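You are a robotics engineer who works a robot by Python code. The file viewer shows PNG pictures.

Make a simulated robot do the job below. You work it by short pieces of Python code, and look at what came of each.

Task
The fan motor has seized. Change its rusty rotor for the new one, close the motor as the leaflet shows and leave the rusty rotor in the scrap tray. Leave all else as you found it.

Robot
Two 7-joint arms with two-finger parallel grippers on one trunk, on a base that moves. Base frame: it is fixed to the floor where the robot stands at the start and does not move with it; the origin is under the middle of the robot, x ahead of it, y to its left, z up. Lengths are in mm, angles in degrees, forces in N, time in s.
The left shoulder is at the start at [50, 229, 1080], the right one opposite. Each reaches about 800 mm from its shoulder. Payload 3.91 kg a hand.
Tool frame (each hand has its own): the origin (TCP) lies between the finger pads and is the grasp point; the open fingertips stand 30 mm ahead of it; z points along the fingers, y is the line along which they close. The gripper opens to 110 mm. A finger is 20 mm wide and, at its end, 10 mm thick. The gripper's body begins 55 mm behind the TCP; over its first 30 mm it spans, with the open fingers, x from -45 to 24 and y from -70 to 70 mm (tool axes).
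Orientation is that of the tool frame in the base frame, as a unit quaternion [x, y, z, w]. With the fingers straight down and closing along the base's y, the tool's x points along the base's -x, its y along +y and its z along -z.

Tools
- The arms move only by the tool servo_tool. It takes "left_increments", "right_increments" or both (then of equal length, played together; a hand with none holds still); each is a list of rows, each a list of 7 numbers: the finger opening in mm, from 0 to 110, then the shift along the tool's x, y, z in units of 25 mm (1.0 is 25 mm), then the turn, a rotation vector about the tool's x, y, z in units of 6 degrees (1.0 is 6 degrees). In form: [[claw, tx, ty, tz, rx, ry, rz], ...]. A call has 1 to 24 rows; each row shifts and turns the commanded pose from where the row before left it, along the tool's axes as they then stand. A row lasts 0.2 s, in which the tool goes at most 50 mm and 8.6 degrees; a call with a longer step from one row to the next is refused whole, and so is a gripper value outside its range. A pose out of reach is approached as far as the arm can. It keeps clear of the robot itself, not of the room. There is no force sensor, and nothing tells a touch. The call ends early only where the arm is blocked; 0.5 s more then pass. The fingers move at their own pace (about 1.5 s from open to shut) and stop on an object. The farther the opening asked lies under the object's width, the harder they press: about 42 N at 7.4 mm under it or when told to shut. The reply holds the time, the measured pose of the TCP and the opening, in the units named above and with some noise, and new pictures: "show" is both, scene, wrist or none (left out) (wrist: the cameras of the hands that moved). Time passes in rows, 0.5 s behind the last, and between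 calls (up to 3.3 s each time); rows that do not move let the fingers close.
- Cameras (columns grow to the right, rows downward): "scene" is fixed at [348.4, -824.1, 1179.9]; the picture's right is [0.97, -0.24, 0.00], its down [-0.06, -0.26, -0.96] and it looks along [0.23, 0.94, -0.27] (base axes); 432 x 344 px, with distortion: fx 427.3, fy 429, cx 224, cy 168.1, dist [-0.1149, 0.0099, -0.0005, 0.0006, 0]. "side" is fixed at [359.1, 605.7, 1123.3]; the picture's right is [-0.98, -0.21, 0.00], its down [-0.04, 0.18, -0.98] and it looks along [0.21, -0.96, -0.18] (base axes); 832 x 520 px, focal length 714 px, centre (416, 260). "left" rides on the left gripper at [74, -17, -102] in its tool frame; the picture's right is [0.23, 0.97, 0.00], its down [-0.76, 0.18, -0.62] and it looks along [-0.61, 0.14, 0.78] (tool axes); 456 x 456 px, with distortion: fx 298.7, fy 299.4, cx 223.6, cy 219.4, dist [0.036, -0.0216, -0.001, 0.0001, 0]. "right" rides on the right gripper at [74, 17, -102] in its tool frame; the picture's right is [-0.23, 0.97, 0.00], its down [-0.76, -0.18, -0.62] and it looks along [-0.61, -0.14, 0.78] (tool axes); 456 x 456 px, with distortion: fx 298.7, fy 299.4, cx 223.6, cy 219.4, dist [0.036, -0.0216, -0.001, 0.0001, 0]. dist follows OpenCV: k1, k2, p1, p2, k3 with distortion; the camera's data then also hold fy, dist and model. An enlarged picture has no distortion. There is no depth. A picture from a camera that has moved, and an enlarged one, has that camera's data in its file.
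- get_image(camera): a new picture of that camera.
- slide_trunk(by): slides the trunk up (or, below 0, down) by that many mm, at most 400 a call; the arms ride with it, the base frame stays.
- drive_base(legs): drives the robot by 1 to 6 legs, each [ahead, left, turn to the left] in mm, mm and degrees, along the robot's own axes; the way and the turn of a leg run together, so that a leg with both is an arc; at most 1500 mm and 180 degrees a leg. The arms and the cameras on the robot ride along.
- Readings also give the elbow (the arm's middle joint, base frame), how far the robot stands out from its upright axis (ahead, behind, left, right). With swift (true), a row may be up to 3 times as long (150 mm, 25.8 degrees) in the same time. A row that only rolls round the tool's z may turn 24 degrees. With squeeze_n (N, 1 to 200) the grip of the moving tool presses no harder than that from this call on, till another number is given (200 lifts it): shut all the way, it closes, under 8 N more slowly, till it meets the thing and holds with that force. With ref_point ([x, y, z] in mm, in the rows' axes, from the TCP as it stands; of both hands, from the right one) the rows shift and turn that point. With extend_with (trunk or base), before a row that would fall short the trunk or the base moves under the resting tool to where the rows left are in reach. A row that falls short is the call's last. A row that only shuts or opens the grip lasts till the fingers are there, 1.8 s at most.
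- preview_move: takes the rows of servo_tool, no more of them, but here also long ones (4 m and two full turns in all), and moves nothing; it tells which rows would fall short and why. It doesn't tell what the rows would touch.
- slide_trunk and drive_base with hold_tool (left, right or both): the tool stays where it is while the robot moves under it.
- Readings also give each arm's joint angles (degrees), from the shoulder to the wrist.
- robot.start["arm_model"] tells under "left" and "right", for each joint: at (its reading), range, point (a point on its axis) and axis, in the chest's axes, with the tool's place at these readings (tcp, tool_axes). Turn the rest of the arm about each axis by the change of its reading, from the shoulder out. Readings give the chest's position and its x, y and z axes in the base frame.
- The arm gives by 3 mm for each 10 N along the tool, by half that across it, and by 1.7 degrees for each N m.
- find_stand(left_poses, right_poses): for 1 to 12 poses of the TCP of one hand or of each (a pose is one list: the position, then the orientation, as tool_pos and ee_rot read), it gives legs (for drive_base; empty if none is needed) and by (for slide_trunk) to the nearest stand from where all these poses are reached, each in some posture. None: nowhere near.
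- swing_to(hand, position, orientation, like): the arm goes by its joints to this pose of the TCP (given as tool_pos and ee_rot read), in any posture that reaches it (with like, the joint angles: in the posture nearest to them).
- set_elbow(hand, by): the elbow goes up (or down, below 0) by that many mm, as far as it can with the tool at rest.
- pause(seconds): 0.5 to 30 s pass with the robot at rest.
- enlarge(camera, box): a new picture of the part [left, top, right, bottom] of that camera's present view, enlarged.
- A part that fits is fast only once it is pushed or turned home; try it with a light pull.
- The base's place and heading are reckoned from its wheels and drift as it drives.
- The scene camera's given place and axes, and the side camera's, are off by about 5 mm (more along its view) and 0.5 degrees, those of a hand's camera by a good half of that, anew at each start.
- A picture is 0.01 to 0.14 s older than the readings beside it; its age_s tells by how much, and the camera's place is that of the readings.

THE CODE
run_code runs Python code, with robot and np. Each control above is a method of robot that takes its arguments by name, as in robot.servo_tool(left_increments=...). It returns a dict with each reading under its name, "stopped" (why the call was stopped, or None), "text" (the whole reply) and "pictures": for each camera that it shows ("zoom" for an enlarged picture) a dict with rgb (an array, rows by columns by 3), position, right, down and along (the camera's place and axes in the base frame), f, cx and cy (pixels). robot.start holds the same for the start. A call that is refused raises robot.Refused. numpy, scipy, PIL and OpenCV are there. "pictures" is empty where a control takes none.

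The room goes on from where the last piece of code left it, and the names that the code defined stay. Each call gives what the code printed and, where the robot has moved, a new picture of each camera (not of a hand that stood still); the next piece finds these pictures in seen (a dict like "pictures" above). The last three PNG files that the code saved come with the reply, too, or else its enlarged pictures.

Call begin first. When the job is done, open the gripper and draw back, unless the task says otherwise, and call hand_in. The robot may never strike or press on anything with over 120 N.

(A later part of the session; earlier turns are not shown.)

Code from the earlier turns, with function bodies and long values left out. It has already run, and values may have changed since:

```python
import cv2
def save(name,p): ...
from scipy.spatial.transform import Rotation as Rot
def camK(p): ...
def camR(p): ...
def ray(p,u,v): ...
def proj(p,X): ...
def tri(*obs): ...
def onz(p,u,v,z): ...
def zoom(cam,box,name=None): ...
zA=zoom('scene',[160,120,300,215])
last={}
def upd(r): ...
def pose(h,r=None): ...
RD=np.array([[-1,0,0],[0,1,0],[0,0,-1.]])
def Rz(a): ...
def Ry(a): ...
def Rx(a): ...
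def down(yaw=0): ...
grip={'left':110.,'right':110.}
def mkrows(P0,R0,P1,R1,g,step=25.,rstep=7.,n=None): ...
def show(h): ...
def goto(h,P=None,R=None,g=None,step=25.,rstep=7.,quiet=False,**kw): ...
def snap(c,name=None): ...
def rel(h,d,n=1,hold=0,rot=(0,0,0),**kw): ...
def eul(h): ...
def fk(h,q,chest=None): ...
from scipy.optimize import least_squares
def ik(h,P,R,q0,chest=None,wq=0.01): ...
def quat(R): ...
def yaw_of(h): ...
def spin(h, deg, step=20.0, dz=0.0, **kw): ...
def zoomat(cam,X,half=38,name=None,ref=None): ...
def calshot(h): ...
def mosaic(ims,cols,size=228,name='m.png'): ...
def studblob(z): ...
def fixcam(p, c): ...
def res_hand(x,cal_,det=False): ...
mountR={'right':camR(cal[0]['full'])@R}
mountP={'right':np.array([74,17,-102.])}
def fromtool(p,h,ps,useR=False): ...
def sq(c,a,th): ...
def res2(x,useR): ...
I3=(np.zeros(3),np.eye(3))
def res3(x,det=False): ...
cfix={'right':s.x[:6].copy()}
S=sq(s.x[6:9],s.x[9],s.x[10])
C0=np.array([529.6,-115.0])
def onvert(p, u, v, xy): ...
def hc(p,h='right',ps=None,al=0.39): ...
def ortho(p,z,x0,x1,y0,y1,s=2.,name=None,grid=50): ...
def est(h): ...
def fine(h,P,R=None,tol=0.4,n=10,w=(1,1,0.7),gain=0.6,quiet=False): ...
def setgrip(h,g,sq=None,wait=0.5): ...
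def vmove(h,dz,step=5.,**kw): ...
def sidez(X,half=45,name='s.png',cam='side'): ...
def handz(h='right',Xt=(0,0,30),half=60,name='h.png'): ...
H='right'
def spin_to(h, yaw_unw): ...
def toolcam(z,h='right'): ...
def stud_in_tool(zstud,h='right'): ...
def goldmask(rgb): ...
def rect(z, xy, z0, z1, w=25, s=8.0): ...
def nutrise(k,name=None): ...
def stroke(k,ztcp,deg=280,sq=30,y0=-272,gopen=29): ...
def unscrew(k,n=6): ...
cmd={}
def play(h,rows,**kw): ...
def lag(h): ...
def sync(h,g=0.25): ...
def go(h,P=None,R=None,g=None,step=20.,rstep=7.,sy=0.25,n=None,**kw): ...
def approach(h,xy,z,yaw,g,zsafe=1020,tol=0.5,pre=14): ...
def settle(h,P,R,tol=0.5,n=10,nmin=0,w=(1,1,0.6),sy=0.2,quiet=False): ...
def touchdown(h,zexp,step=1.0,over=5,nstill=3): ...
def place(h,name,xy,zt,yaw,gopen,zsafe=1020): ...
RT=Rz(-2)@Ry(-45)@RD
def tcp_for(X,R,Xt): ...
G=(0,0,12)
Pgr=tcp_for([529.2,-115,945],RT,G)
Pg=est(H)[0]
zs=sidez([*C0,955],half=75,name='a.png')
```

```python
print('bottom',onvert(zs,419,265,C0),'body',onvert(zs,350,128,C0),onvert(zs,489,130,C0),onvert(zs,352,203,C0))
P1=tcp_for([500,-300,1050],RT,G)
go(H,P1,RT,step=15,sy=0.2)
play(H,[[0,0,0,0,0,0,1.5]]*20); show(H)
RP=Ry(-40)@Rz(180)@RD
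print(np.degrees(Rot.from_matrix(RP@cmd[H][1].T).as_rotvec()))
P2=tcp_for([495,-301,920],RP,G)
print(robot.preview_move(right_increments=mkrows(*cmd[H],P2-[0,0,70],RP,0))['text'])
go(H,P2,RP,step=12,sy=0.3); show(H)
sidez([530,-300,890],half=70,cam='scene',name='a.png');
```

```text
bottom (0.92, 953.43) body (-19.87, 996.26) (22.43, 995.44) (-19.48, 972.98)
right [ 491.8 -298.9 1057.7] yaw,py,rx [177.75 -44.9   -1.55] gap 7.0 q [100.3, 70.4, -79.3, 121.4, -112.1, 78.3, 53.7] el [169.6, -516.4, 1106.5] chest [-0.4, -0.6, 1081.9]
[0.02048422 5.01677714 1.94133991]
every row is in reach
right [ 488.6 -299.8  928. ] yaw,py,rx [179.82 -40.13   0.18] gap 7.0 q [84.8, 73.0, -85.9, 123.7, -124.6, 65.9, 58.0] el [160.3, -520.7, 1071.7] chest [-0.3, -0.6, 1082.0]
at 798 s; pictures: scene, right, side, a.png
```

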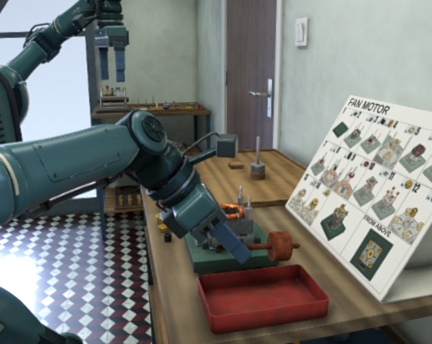

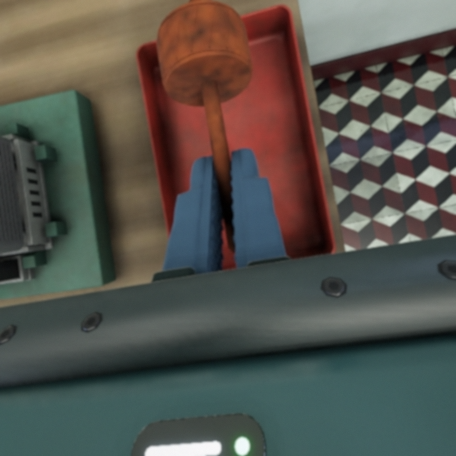

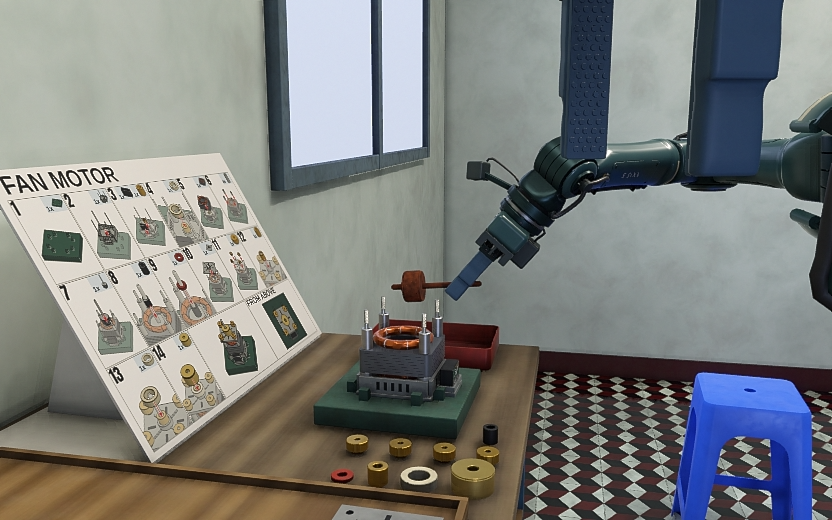

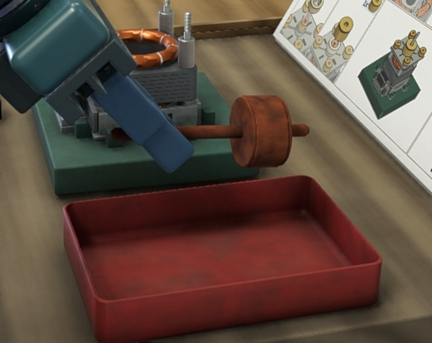

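```python
go(H,P2-[0,0,40],RP,step=8,sy=0.2); go(H,P2-[0,0,60],RP,step=5,sy=0.2); show(H)
P,lg=touchdown(H,859,step=1.2,over=5)
sidez([530,-300,860],half=60,cam='scene',name='a.png');
```

```text
right [ 488.2 -301.1  868.3] yaw,py,rx [-179.53  -40.13    0.3 ] gap 7.0 q [82.0, 72.2, -93.9, 122.0, -133.6, 58.6, 62.8] el [163.6, -517.8, 1061.7] chest [-0.5, 0.4, 1076.6]
touch [867.8, 865.9, 865.1, 864.7, 862.9, 861.6, 860.0, 860.2, 859.4, 858.9, 858.1, 857.2, 856.5] [ 486.64 -300.42  856.54] lag 2.0
at 807 s; pictures: scene, right, side, a.png
```

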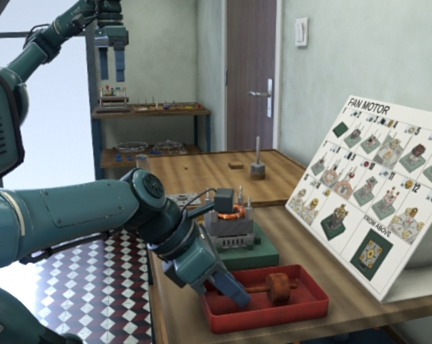

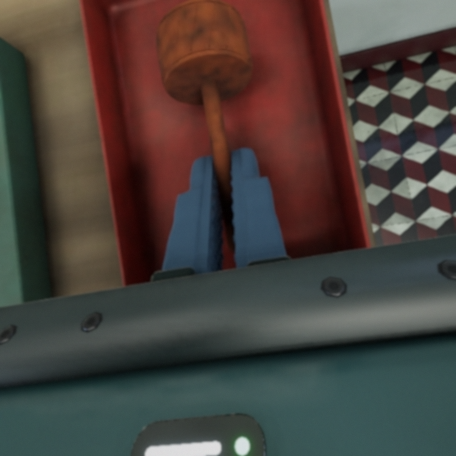

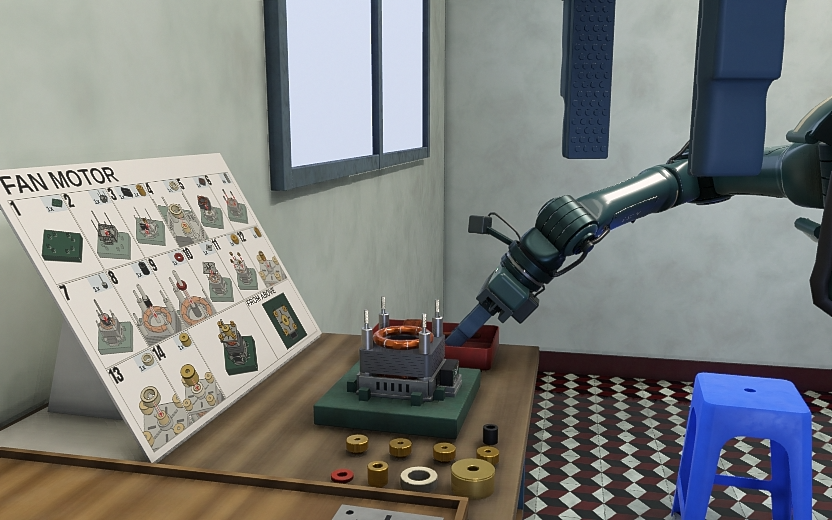

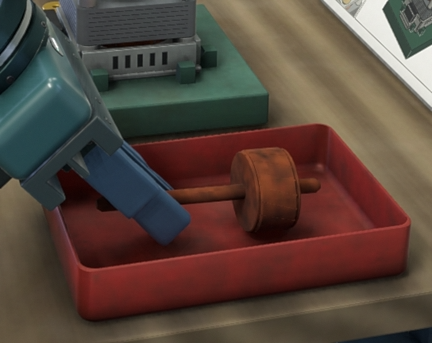

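```python
go(H,cmd[H][0]+[0,0,2],sy=0); setgrip(H,16); setgrip(H,34,wait=1)
go(H,cmd[H][0]+[-10,0,40],step=8,sy=0.2); go(H,cmd[H][0]+[-10,0,110],step=20,sy=0.3)
sidez([530,-300,860],half=60,cam='scene',name='a.png')
play(H,[[34,0,0,0,0,0,-3]]*10); show(H)
go(H,[500,-250,1020],down(-2),g=80,sy=0.4); go(H,[595,-130,1000],down(-2),sy=0.4); upd(robot.pause(seconds=1)); show(H)
p=snap(H); print(proj(hc(p),[*C0,860])); z=hc(zoomat(H,[*C0,870],half=60,name='b.png',ref=p)) if proj(p,[*C0,870])[1]>6 else None
```

```text
gap 16.4 pos [488.1, -301.4, 855.1]
gap 34.0 pos [488.1, -301.4, 855.1]
right [ 468.  -301.1 1005.7] yaw,py,rx [  0.14 -40.24   0.05] gap 34.0 q [106.4, 74.7, -92.3, 126.1, -110.6, 73.6, -125.6] el [146.1, -523.1, 1104.5] chest [-0.4, -1.7, 1076.7]
right [ 594.9 -130.7 1000.1] yaw,py,rx [-2.06 -0.23 -0.12] gap 79.3 q [102.9, 15.7, -92.8, 52.7, -80.7, 98.0, -140.6] el [346.4, -293.6, 1144.4] chest [-0.5, 0.4, 1077.7]
[222.98187762 -10.59559232]
at 820 s; pictures: scene, right, side, a.png
```

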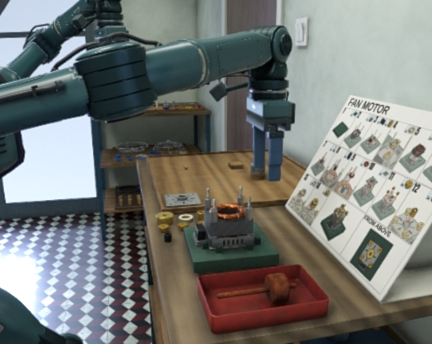

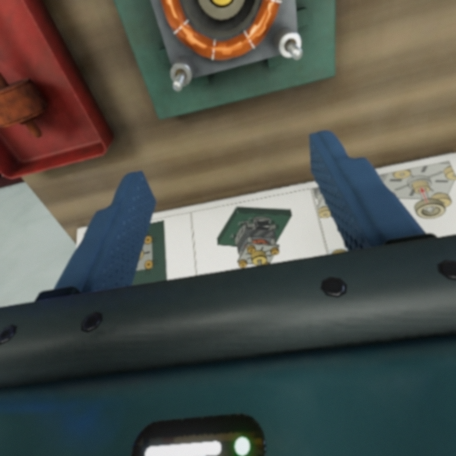

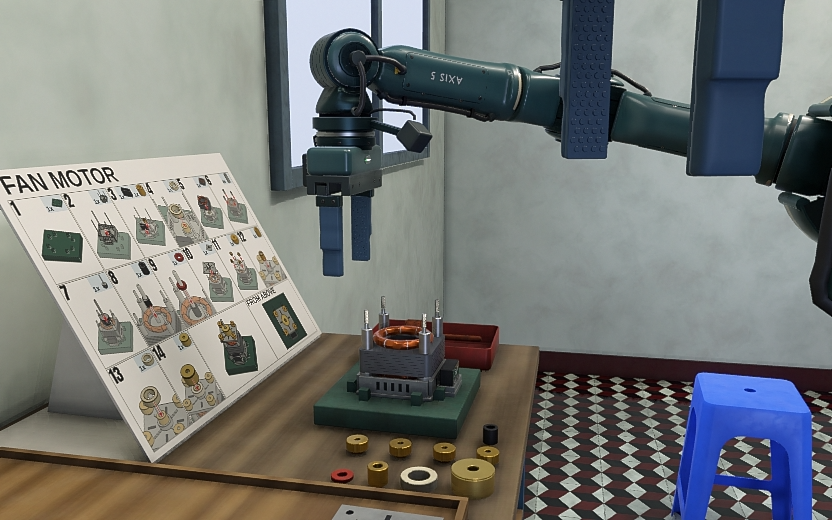

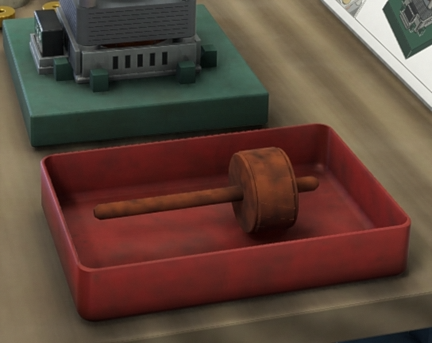

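```python
go(H,[570,-130,1000],down(-2)); upd(robot.pause(seconds=0.5))
p=snap(H); zb1=hc(zoomat(H,[*C0,870],half=50,name='a.png',ref=p)); zb1b=hc(zoomat(H,[*C0,900],half=90,name='b.png',ref=p))
```

```text
at 822 s; pictures: scene, right, side, a.png, b.png
```

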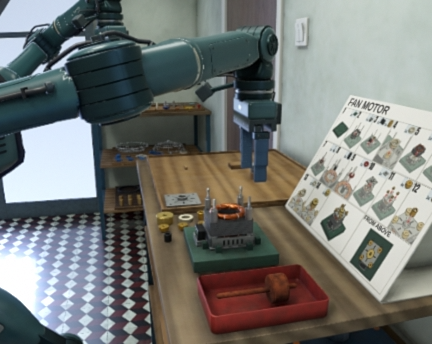

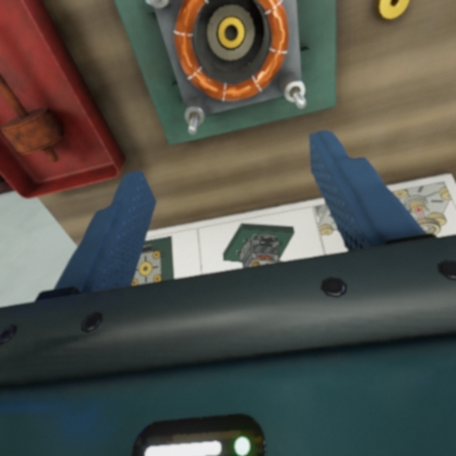

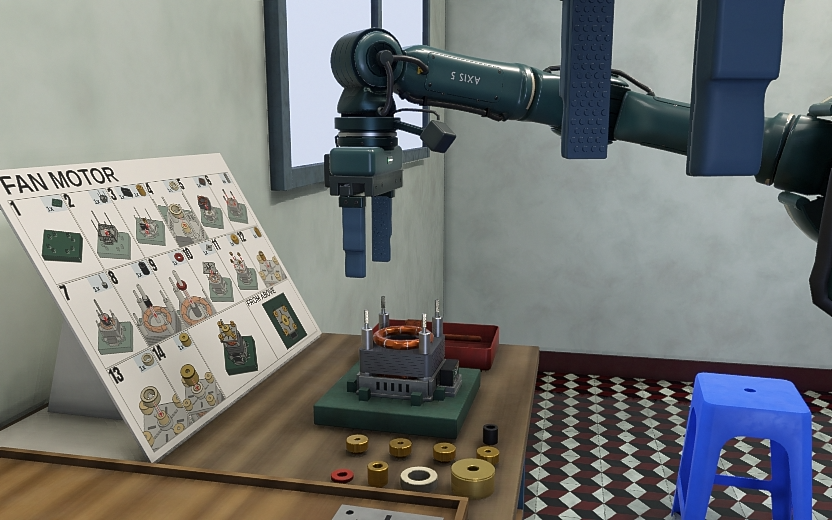

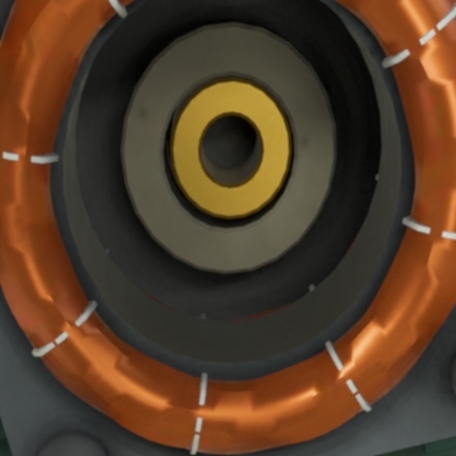

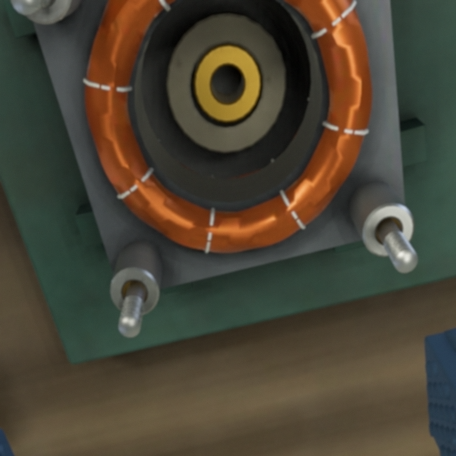

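```python
print('lower bush',onz(zb1,232,149,864),'coil centre',onz(zb1b,229,103,899))
ROBS=Rz(35)@Ry(-50)@RD
Pobs=np.r_[C0,0]+Rz(35)@np.array([-170,0,0])+[0,0,1010]
go(H,[500,-200,1030],down(10),g=110,sy=0.3)
print(robot.preview_move(right_increments=mkrows(*cmd[H],Pobs,ROBS,110))['text'])
go(H,Pobs,ROBS,sy=0.3); show(H)
L='left'
p=snap(L); P,R=pose(L); mountR[L]=camR(p)@R; mountP[L]=np.array([74,-17,-102.]); print(mountR[L].round(4))
# same nominal mount, mirrored from the right one
Rr=np.array([[0.2255,0.9742,0],[-0.7625,0.1765,-0.6225],[-0.6064,0.1404,0.7826]]); print(np.degrees(Rot.from_matrix(mountR[L]@Rr.T).as_rotvec()))
cfix[L]=np.zeros(6); cmd[L]=est(L)
RL=Rz(5)@Ry(-45)@RD
Pl=tcp_for([660,297,1000],RL,G)
print(robot.preview_move(left_increments=mkrows(*cmd[L],Pl,RL,110,step=30))['text'])
```

```text
lower bush [ 528.9 -114.6  864. ] coil centre [ 528.3 -114.8  899. ]
every row is in reach
right [ 389.4 -213.  1011. ] yaw,py,rx [ 47.7  -39.05  34.56] gap 109.6 q [95.7, 85.2, -82.5, 142.2, -101.5, 52.0, -150.9] el [94.9, -539.6, 1088.3] chest [-0.1, -0.3, 1080.6]
[[ 0.2259  0.9742 -0.0003]
 [-0.7634  0.1768 -0.6213]
 [-0.6051  0.1406  0.7836]]
[-0.0891913  -0.02729035  0.00588912]
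every row is in reach
at 825 s; pictures: scene, right, side
```

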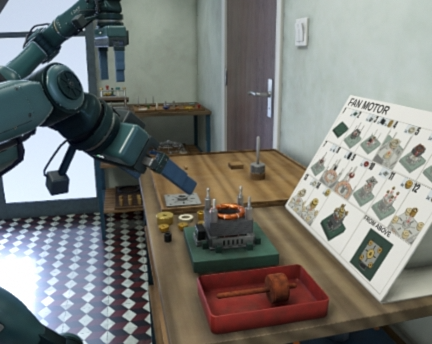

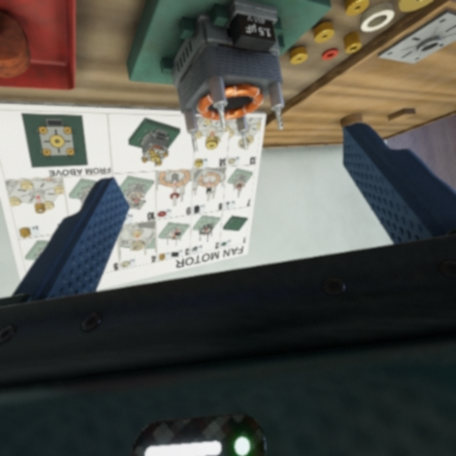

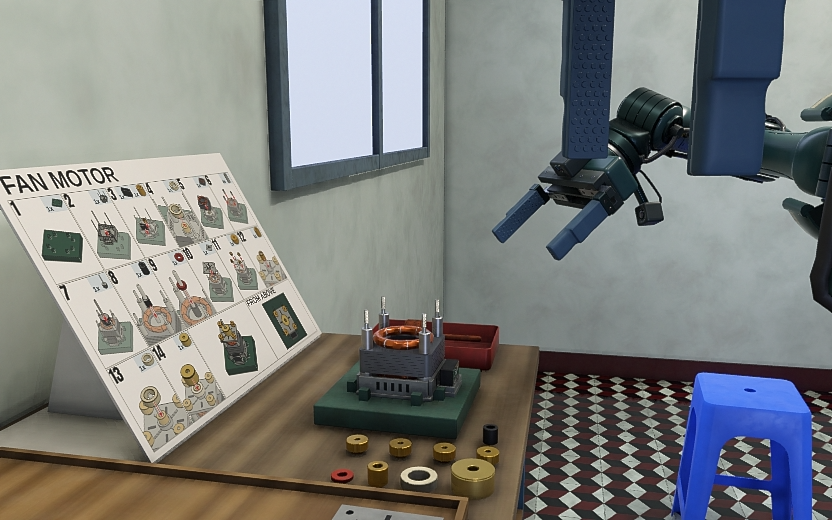

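```python
go(L,Pl,RL,sy=0.5); show(L)
fgL={}; ims=[]
for g in(110,60,30):
    grip[L]=g; play(L,[[g,0,0,0,0,0,0]]); upd(robot.pause(seconds=1)); p=snap(L); P,R=pose(L); gap=last['left_finger_gap']
    zs_=[zoomat(L,P+R@np.array([0,sy*(gap/2+3),28]),ref=p) for sy in(-1,1)]
    fgL[g]=(gap,(P,R),zs_); ims+=zs_; print(gap)
mosaic(ims,2,456,'a.png')
```

```text
left [ 650.6  296.  1009.9] yaw,py,rx [  7.06 -44.86   4.78] gap 109.8 q [115.0, 46.2, -116.0, 85.8, -107.2, 52.0, -126.3] el [260.1, 438.1, 1164.9] chest [-1.0, 0.1, 1078.8]
109.8
60.1
30.2
at 834 s; pictures: scene, left, side, a.png
```

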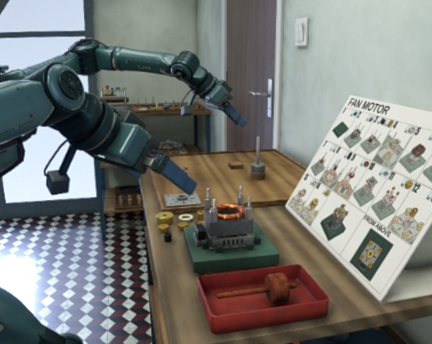

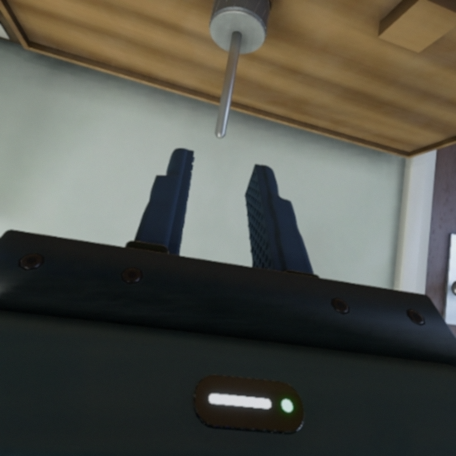

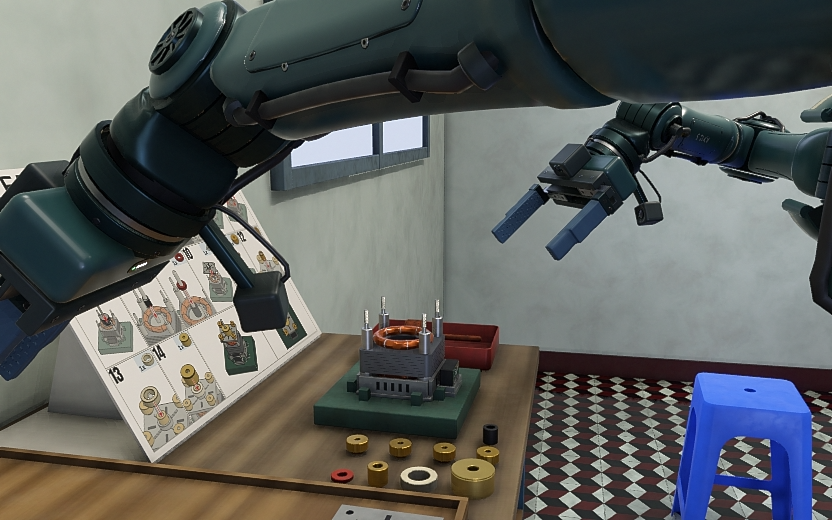

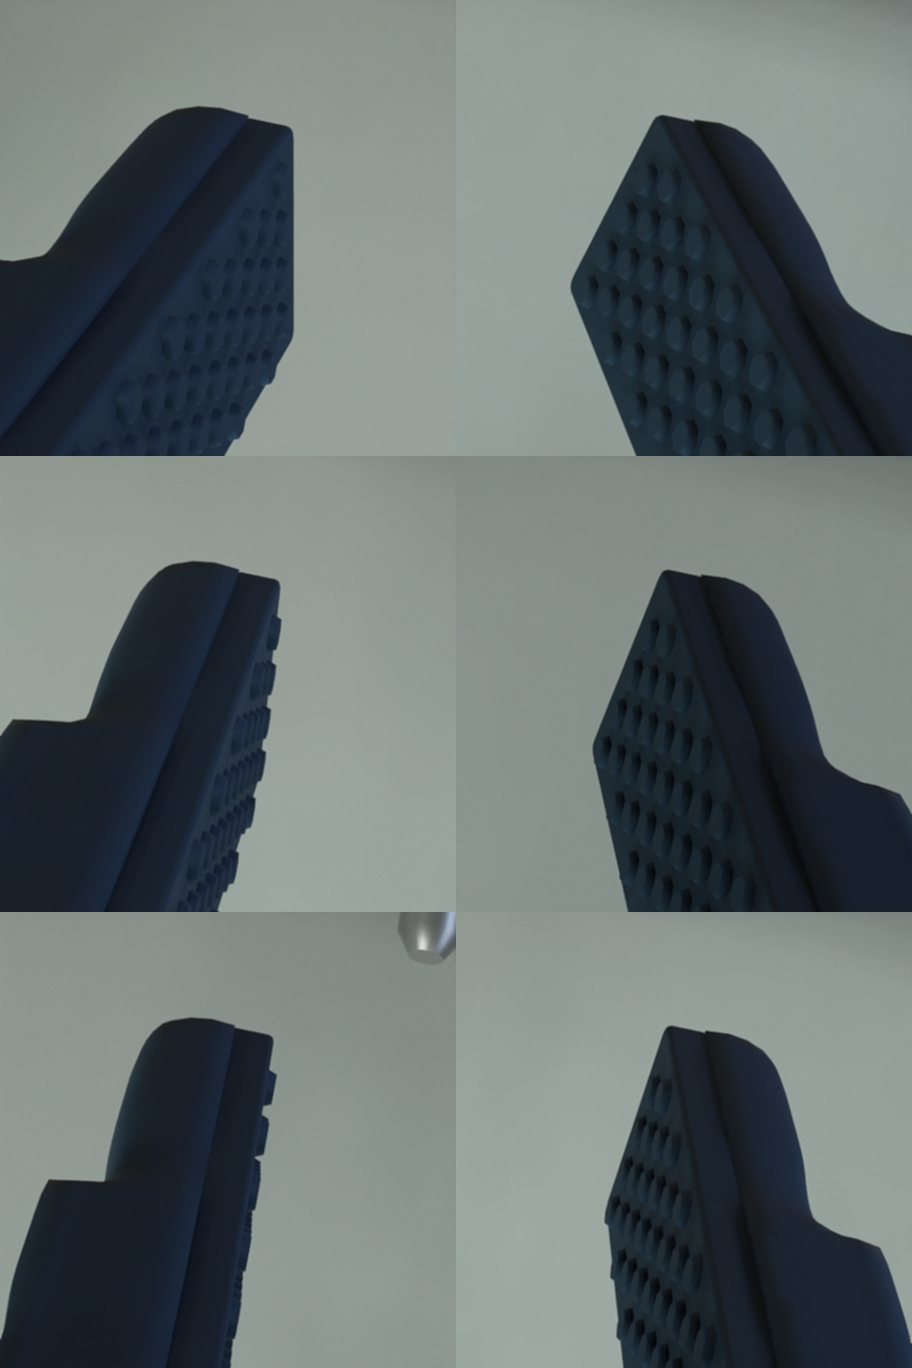

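```python
fo=[(110,0,1,292,128),(110,0,-1,294,336),(110,1,1,203,115),(110,1,-1,114,288),(60,0,1,279,124),(60,1,1,209,113),(60,1,-1,137,291),(30,0,1,273,124),(30,1,1,212,113)]
def resL(x):
    out=[]
    for g,i,sx,u,v in fo:
        gap,ps,zs_=fgL[g]; z=fixcam(fromtool(zs_[i],L,I3),x); X=np.array([sx*9.68,(2*i-1)*(gap/2+0.82),29.8])
        out+=list((proj(z,X)-(u,v))*np.linalg.norm(X-z['position'])/z['f']/0.2)
    return np.r_[out,x[:3]/2.5,x[3:]/0.3]
s=least_squares(resL,np.zeros(6)); cfix[L]=s.x; print(s.x.round(2),(s.fun*0.2).round(2))
views=[]
for az in(30,-20,5):
    R_=Rz(az)@Ry(-40)@RD; P_=tcp_for(np.array([723,303,968])-Rz(az)@np.array([60,0,0]),R_,G)
    go(L,P_,R_,g=60,sy=0.4); upd(robot.pause(seconds=0.5)); p=snap(L); views.append(hc(zoomat(L,[723,303,908],half=85,ref=p),L))
mosaic(views,3,456,'a.png'); show(L)
```

```text
[ 1.29  1.32 -7.2   0.09  0.03 -0.09] [ 0.03 -0.13 -0.12  0.1   0.02 -0.01  0.09 -0.09  0.07 -0.01 -0.08  0.02
 -0.03  0.14  0.04 -0.02 -0.01  0.02  0.1   0.11 -0.58  0.06  0.02 -0.06]
MSG ['left hand out of reach, approached as far as the arm can: row 8 (row 8: joint 7 at its end (1 is at the shoulder); short by 3.0 mm and 3.0 degrees)']
left [655.  297.8 978.1] yaw,py,rx [  6.43 -39.84   4.29] gap 60.3 q [103.6, 46.1, -102.8, 81.3, -108.5, 58.8, -132.7] el [274.1, 438.3, 1127.6] chest [-0.6, -0.4, 1078.7]
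at 841 s; pictures: scene, left, side, a.png
```

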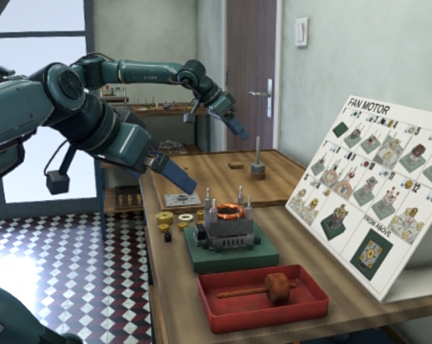

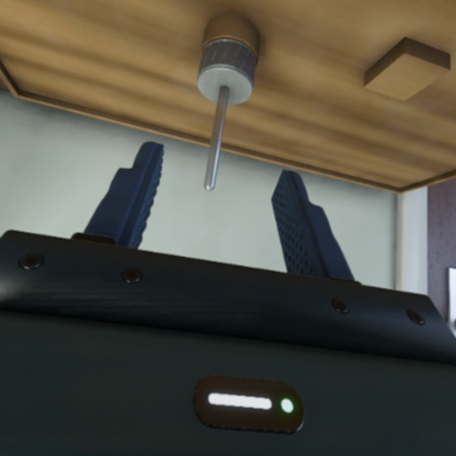

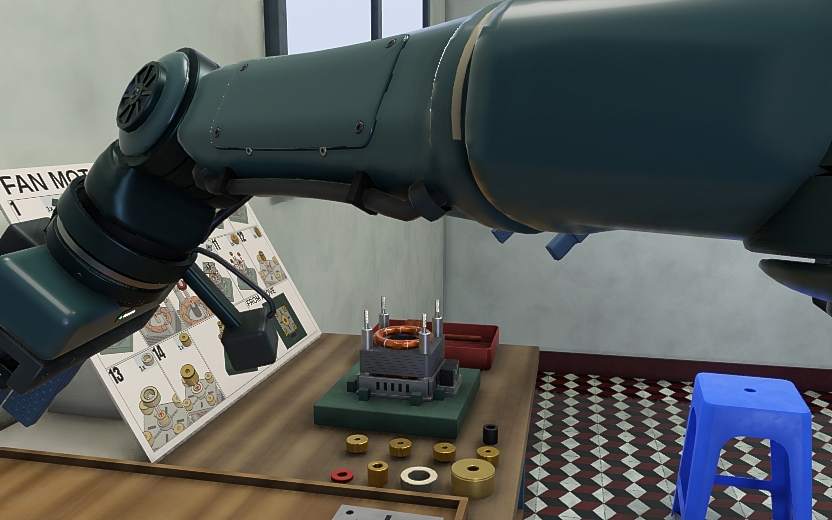

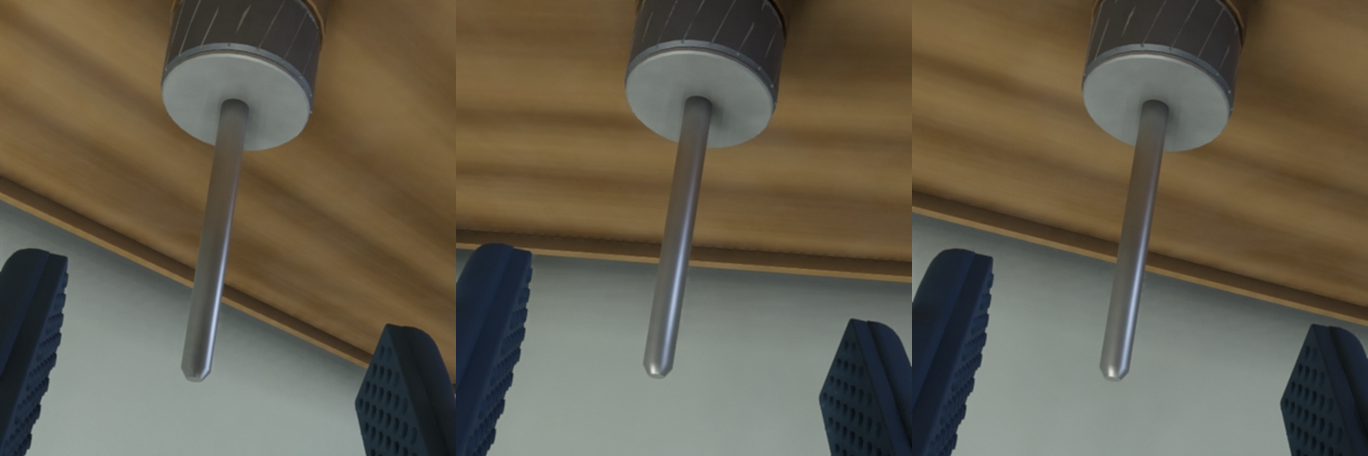

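```python
tip,e1=tri((views[0],195,378),(views[1],200,375),(views[2],202,377)); base,e2=tri((views[0],235,106),(views[1],242,103),(views[2],243,107)); print(tip,e1,base,e2,np.linalg.norm(tip-base))
print('scene check',proj(fixcam(zA,cfix['scene']),tip),'seen at 303,77')
q=np.array(last['left_joint angles'])
for nm,X,az in(('pick',[tip[0],tip[1],tip[2]-27],10),('lift',[tip[0],tip[1],1050],10),('mid',[600,100,1060],-10),('over',[*C0,1060],-30),('in',[*C0,945],-30)):
    R_=Rz(az)@Ry(-45)@RD; q,e=ik(L,tcp_for(X,R_,G),R_,q); print(nm,q.round(0),round(e,2),fk(L,q)[2][3].round(0))
```

```text
[722.8 302.5 950.2] [0.65, 0.41, 0.7] [723.  302.  871.6] [0.76, 0.48, 0.43] 78.60184476206652
scene check [304.58011768  77.75376088] seen at 303,77
pick [  96.   37. -104.   65. -115.   50. -128.] 0.0 [ 309.  398. 1102.]
lift [ 107.   35.  -99.   61. -106.   61. -139.] 0.0 [ 306.  388. 1152.]
mid [ 112.   33.  -96.   95. -109.   67. -121.] 0.0 [ 302.  380. 1177.]
over [ 111.    7.  -92.   88. -107.   64. -121.] 0.0 [ 339.  249. 1189.]
in [ 100.    8. -100.   93. -122.   59. -111.] 0.0 [ 355.  250. 1131.]
at 841 s; pictures: none, as the robot has not moved
```

```python
RL=Rz(10)@Ry(-45)@RD; NX=np.array([722.9,302.3])
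Pn=tcp_for([*NX,923.2],RL,G)
go(L,Pn+[-20,0,62],RL,g=28,sy=0.4); go(L,Pn+[0,0,58],RL,sy=0.3); settle(L,Pn+[0,0,58],RL,nmin=3,n=4,tol=1,sy=0.3)
go(L,Pn+[0,0,25],RL,step=10); go(L,Pn+[0,0,8],RL,step=8); go(L,Pn,RL,step=4); settle(L,Pn,RL,tol=0.6); show(L)
zh=handz(L,Xt=(5,0,20),half=100,name='a.png'); sidez([*NX,905],half=32,cam='scene',name='b.png');
```

```text
settle 4 [-0.05  0.54  0.19] cmd [-0.01  0.16 -0.19]
settle 1 [-0.14  0.36  0.15] cmd [-0.03  0.07  0.31]
left [713.7 301.1 931.1] yaw,py,rx [ 13.81 -44.01   9.58] gap 28.2 q [95.9, 36.8, -103.5, 65.6, -115.7, 50.0, -127.7] el [306.5, 400.4, 1102.2] chest [-0.6, -0.4, 1078.7]
at 847 s; pictures: scene, left, side, a.png, b.png
```

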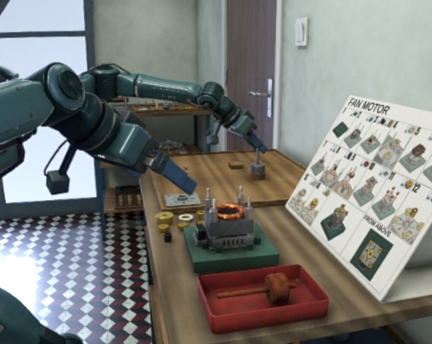

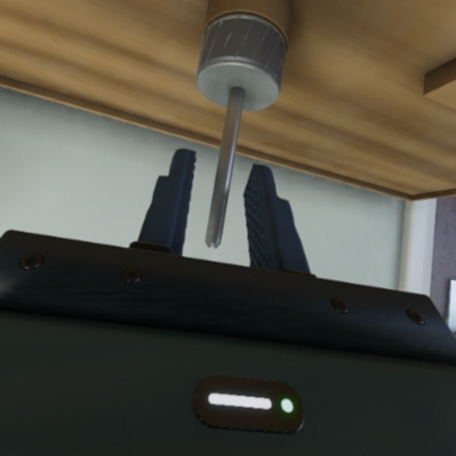

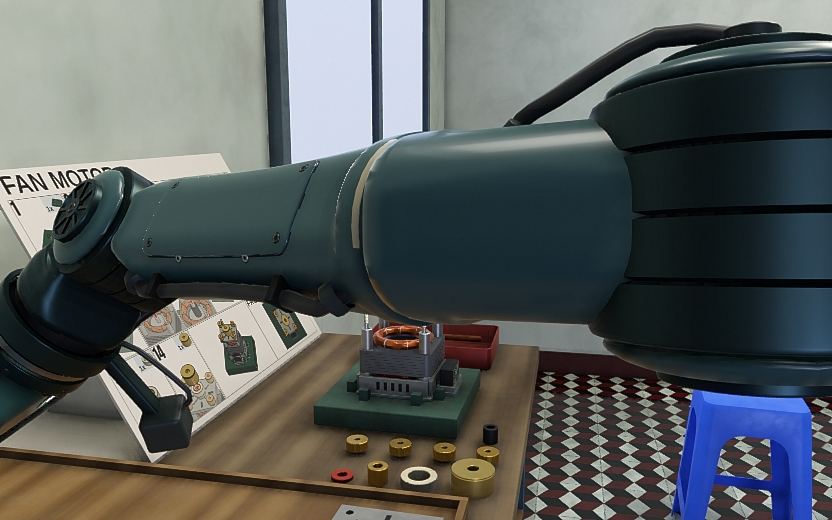

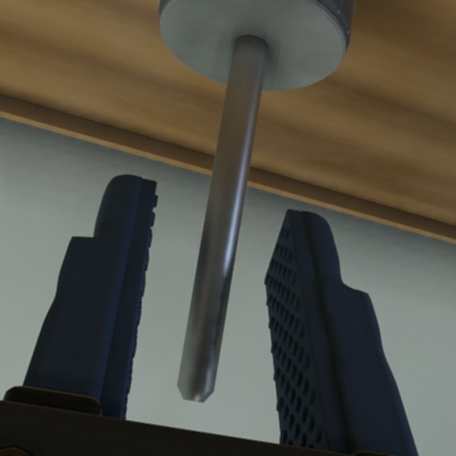

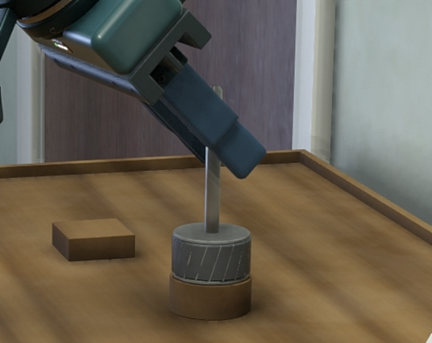

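```python
P,R=est(L)
for u,v,zz in((194,399,950.2),(250,44,871.6)):
    o,w=ray(zh,u,v); n=np.r_[NX-o[:2],0]; n/=np.linalg.norm(n); X=o+w*((np.r_[NX,0]-o)@n/(w@n)); print(X.round(1),(R.T@(X-P)).round(2))
setgrip(L,0,sq=42,wait=1); print((est(L)[0]-Pn).round(2))
go(L,Pn+[0,0,25],RL,step=2,sy=0); print((est(L)[0]-Pn).round(2))
go(L,Pn+[0,0,60],RL,step=6,sy=0.2); print((est(L)[0]-Pn).round(2),last['left_finger_gap'])
sidez([*NX,915],half=36,cam='scene',name='b.png');
```

```text
[722.7 302.9 949.6] [-18.56   0.23  -6.56]
[722.9 302.3 871. ] [36.97 -0.27 49.05]
gap 7.3 pos [713.7, 301.1, 931.1]
[-0.17  0.36  0.11]
[ 0.49  0.65 24.54]
[ 1.21 -0.49 59.41] 7.3
at 854 s; pictures: scene, left, side, b.png
```

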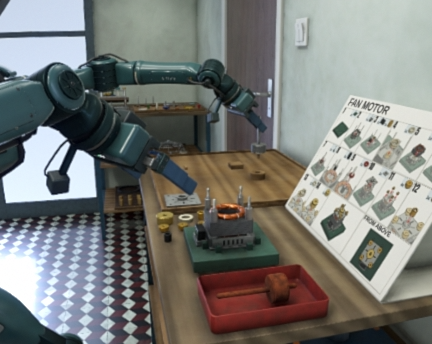

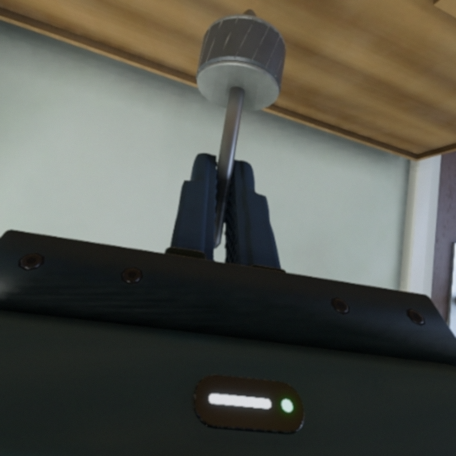

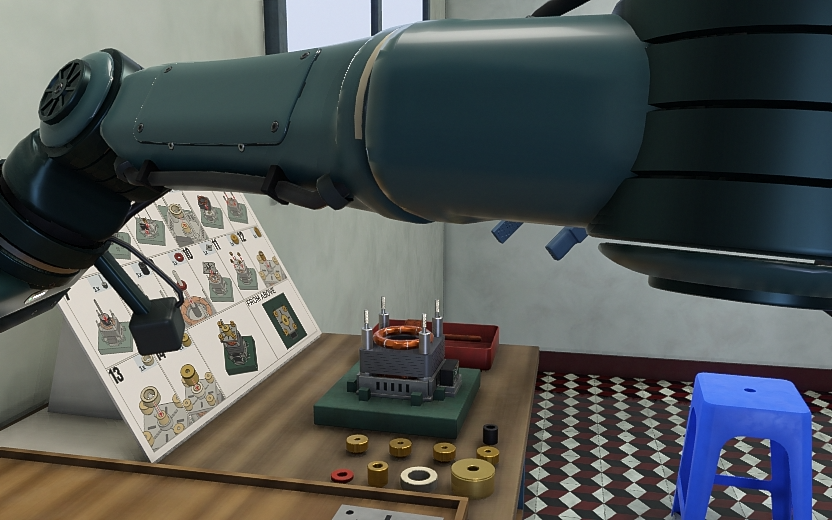

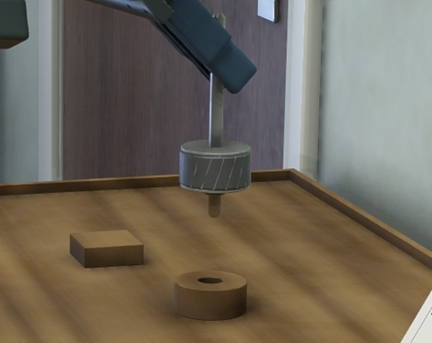

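```python
RM=Rz(-38)@Ry(-45)@RD
go(L,tcp_for([660,290,1040],RL,G),RL,step=15,sy=0.2)
R_=Rz(-12)@Ry(-45)@RD; go(L,tcp_for([580,100,1055],R_,G),R_,step=15,sy=0.3)
CB=np.array([529.1,-114.7])
Pm=tcp_for([*CB,1050],RM,G)
go(L,Pm+[0,0,5],RM,step=15,sy=0.3); settle(L,Pm,RM,nmin=4,n=6,tol=0.8,sy=0.25); show(L)
def obs(X=None,half=60,name='b.png'):
    p=snap(H); return hc(zoomat(H,X,half=half,name=name,ref=p),H)
zs=sidez([*CB,965],half=75,name='a.png'); zo=obs([*CB,965],half=85)
```

```text
settle 4 [-0.32  0.36 -1.01] cmd [-0.08  0.09 -0.51]
left [ 520.9 -109.2 1056.9] yaw,py,rx [-47.58 -33.73 -31.35] gap 7.3 q [108.0, 10.2, -91.0, 89.7, -105.2, 60.2, -129.7] el [342.7, 264.8, 1176.8] chest [-1.0, -0.7, 1081.0]
at 864 s; pictures: scene, left, side, a.png, b.png
```

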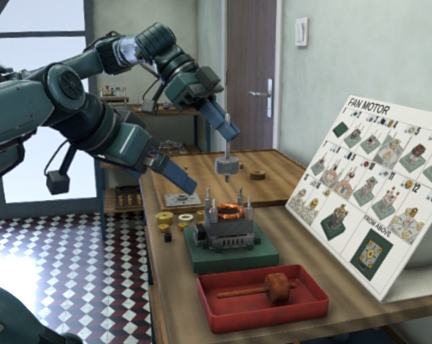

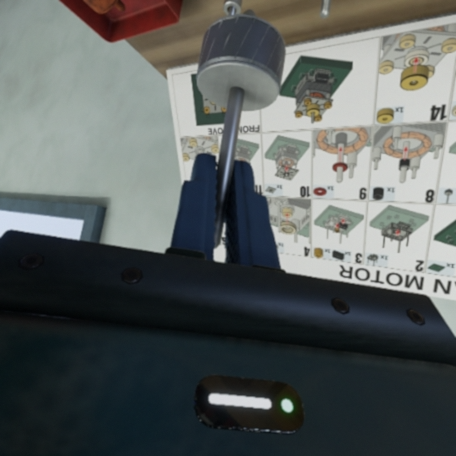

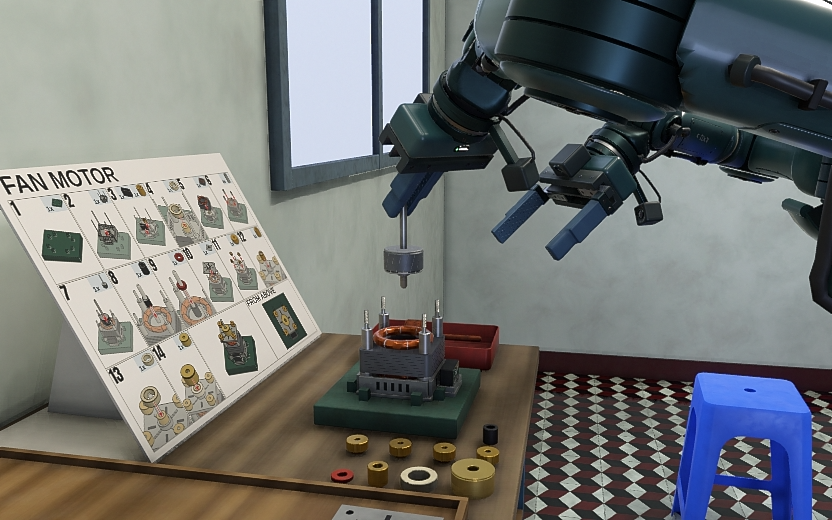

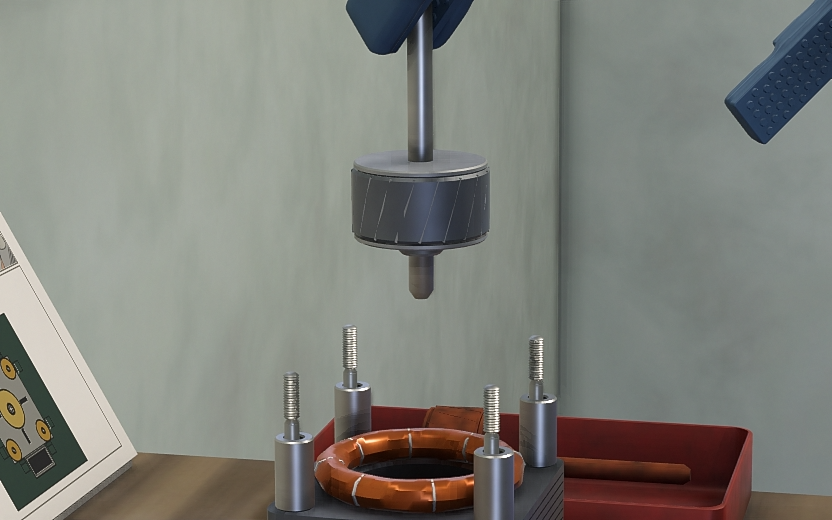

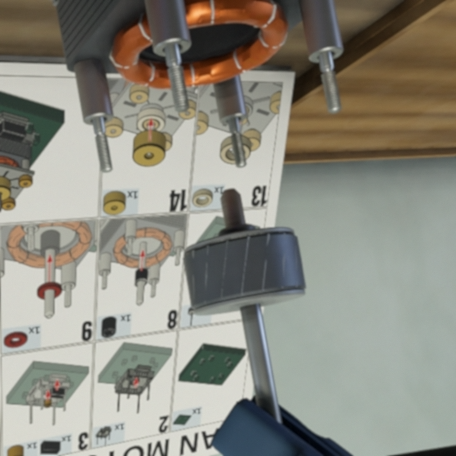

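```python
ST={k:np.r_[S[k][:2],935.2] for k in S}
print('side',[(k,onvert(zs,u,v,S[k])) for k,u,v in(('A',492,386),('B',291,373),('C',349,326),('D',536,337))])
print('obs',[(k,onvert(zo,u,v,S[k])) for k,u,v in(('A',333,110),('B',240,164),('C',106,169),('D',181,110))])
def rectv(z,xy,z0,z1,w=50,s=5.,marks=(0,)):
    im=rect(z,xy,z0,z1,w,s).copy()
    for m in marks:
        c=int(round((w+m)*s)); im[::4,c]=(0,255,0)
    for zz in np.arange(np.ceil(z0/10)*10,z1,10):
        r=int((z1-zz)*s); im[r:r+1,:12]=(255,255,0); cv2.putText(im,'%d'%zz,(13,r+4),0,0.35,(255,255,0),1)
    return im
save('a.png',np.hstack([rectv(zs,CB,885,1045),rectv(zo,CB,885,1045)]))
```

```text
side [('A', (0.77, 935.05)), ('B', (0.73, 935.11)), ('C', (0.35, 935.11)), ('D', (0.39, 935.08))]
obs [('A', (1.19, 935.0)), ('B', (1.11, 934.26)), ('C', (1.18, 934.64)), ('D', (1.35, 935.44))]
at 864 s; pictures: a.png
```

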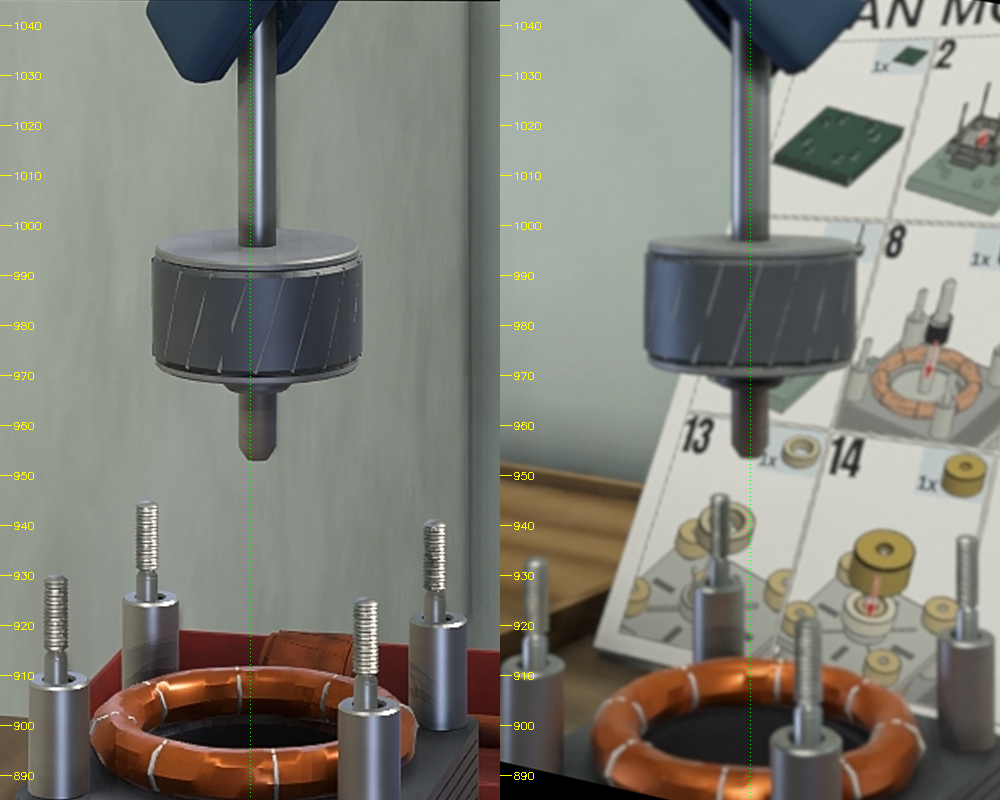

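```python
Pm2=Pm+[0.96,-0.7,0]
go(L,Pm2-[0,0,30],RM,step=8,sy=0.2); go(L,Pm2-[0,0,58],RM,step=6,sy=0.2); e=settle(L,Pm2-[0,0,61],RM,nmin=1,tol=0.5,sy=0.15)
zs=sidez([*CB,925],half=50,name=None); zo=obs([*CB,925],half=60,name=None)
save('a.png',np.hstack([rectv(zs,CB,885,975,w=45,s=6,marks=(0.4,)),rectv(zo,CB,885,975,w=45,s=6,marks=(1.7,))])); show(L)
```

```text
settle 10 [ 0.22 -1.08  0.15] cmd [ 0.03 -0.16 -0.28]
left [ 522.8 -111.7  997.5] yaw,py,rx [-47.68 -33.84 -31.46] gap 7.3 q [102.7, 10.3, -95.3, 92.4, -113.1, 56.3, -124.6] el [348.8, 263.0, 1145.1] chest [-1.0, -0.7, 1081.0]
at 871 s; pictures: scene, left, side, a.png
```

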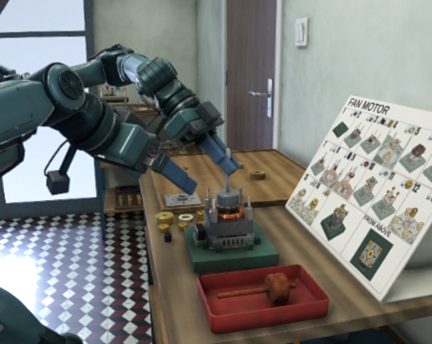

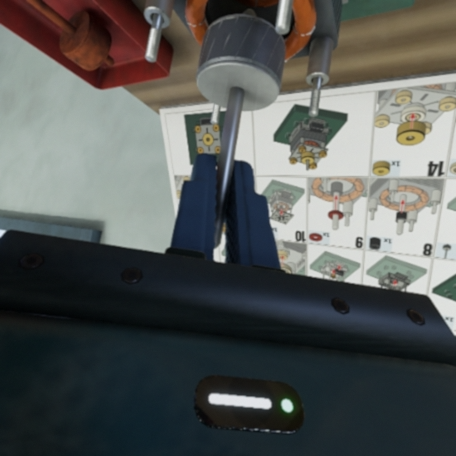

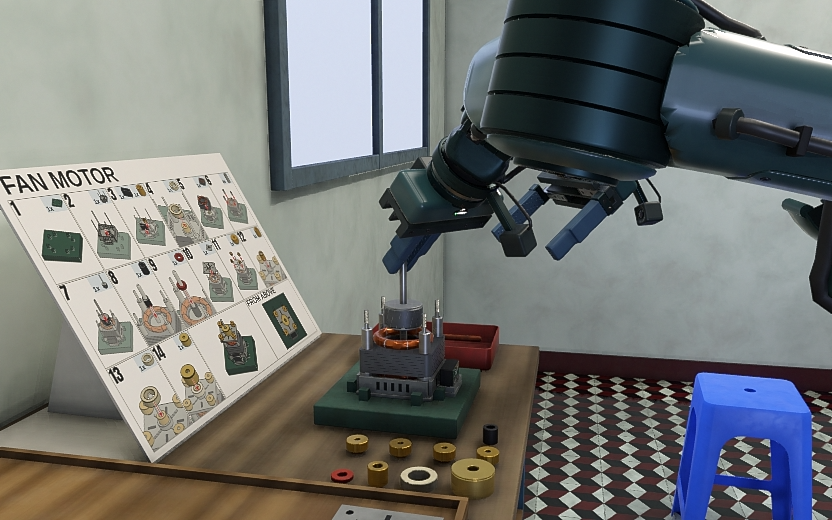

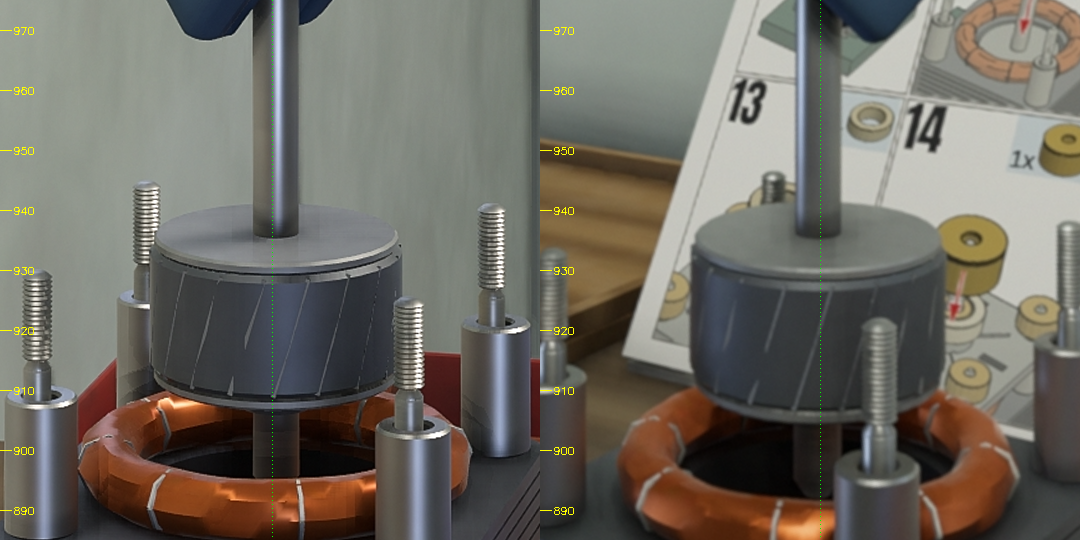

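```python
def descend(h,xy,z1,R,step=2.5,lagmax=2.0,slow_below=None,verbose=True):
    z=cmd[h][0][2]; log=[]; ok=True
    while z>z1+1e-6:
        st=step if slow_below is None or z>slow_below else 1.0
        z=max(z1,z-st); go(h,[*xy,z],R,sy=0,step=2.5); P=est(h)[0]; e=P-[*xy,z]; log.append((round(z,1),*[round(float(a),1) for a in e]))
        if e[2]>lagmax: ok=False; break
    if verbose: print(' '.join('%.1f:(%.1f,%.1f,%.1f)'%l for l in log))
    return ok,P
Pm3=Pm2+[0.7,-0.7,0]
zseat=Pm[2]-105
ok,P=descend(L,Pm3[:2],zseat-3.5,RM,slow_below=zseat+3); print(ok,P.round(2),zseat)
zs=sidez([*CB,925],half=50,name='a.png')
```

```text
994.7:(-0.5,-0.5,-0.4) 992.2:(-0.3,-0.4,0.1) 989.7:(1.0,0.2,-0.2) 987.2:(0.5,0.6,-0.0) 984.7:(-0.7,0.0,-0.7) 982.2:(-0.3,0.3,-1.8) 979.7:(-0.0,0.8,-1.7) 977.2:(0.3,1.1,-1.3) 974.7:(-0.2,1.2,-0.5) 972.2:(-0.1,0.4,-1.6) 969.7:(0.1,0.2,-1.2) 967.2:(-1.2,1.5,-1.0) 964.7:(-0.6,1.1,-1.6) 962.2:(0.4,0.1,-1.8) 959.7:(0.2,0.7,-0.7) 957.2:(-0.4,0.7,-1.2) 954.7:(-0.9,-0.2,0.3) 953.7:(-0.9,-0.2,1.2) 952.7:(-0.9,-0.2,2.3)
False [ 523.16 -111.12  954.98] 953.4852813742386
at 881 s; pictures: scene, left, side, a.png
```

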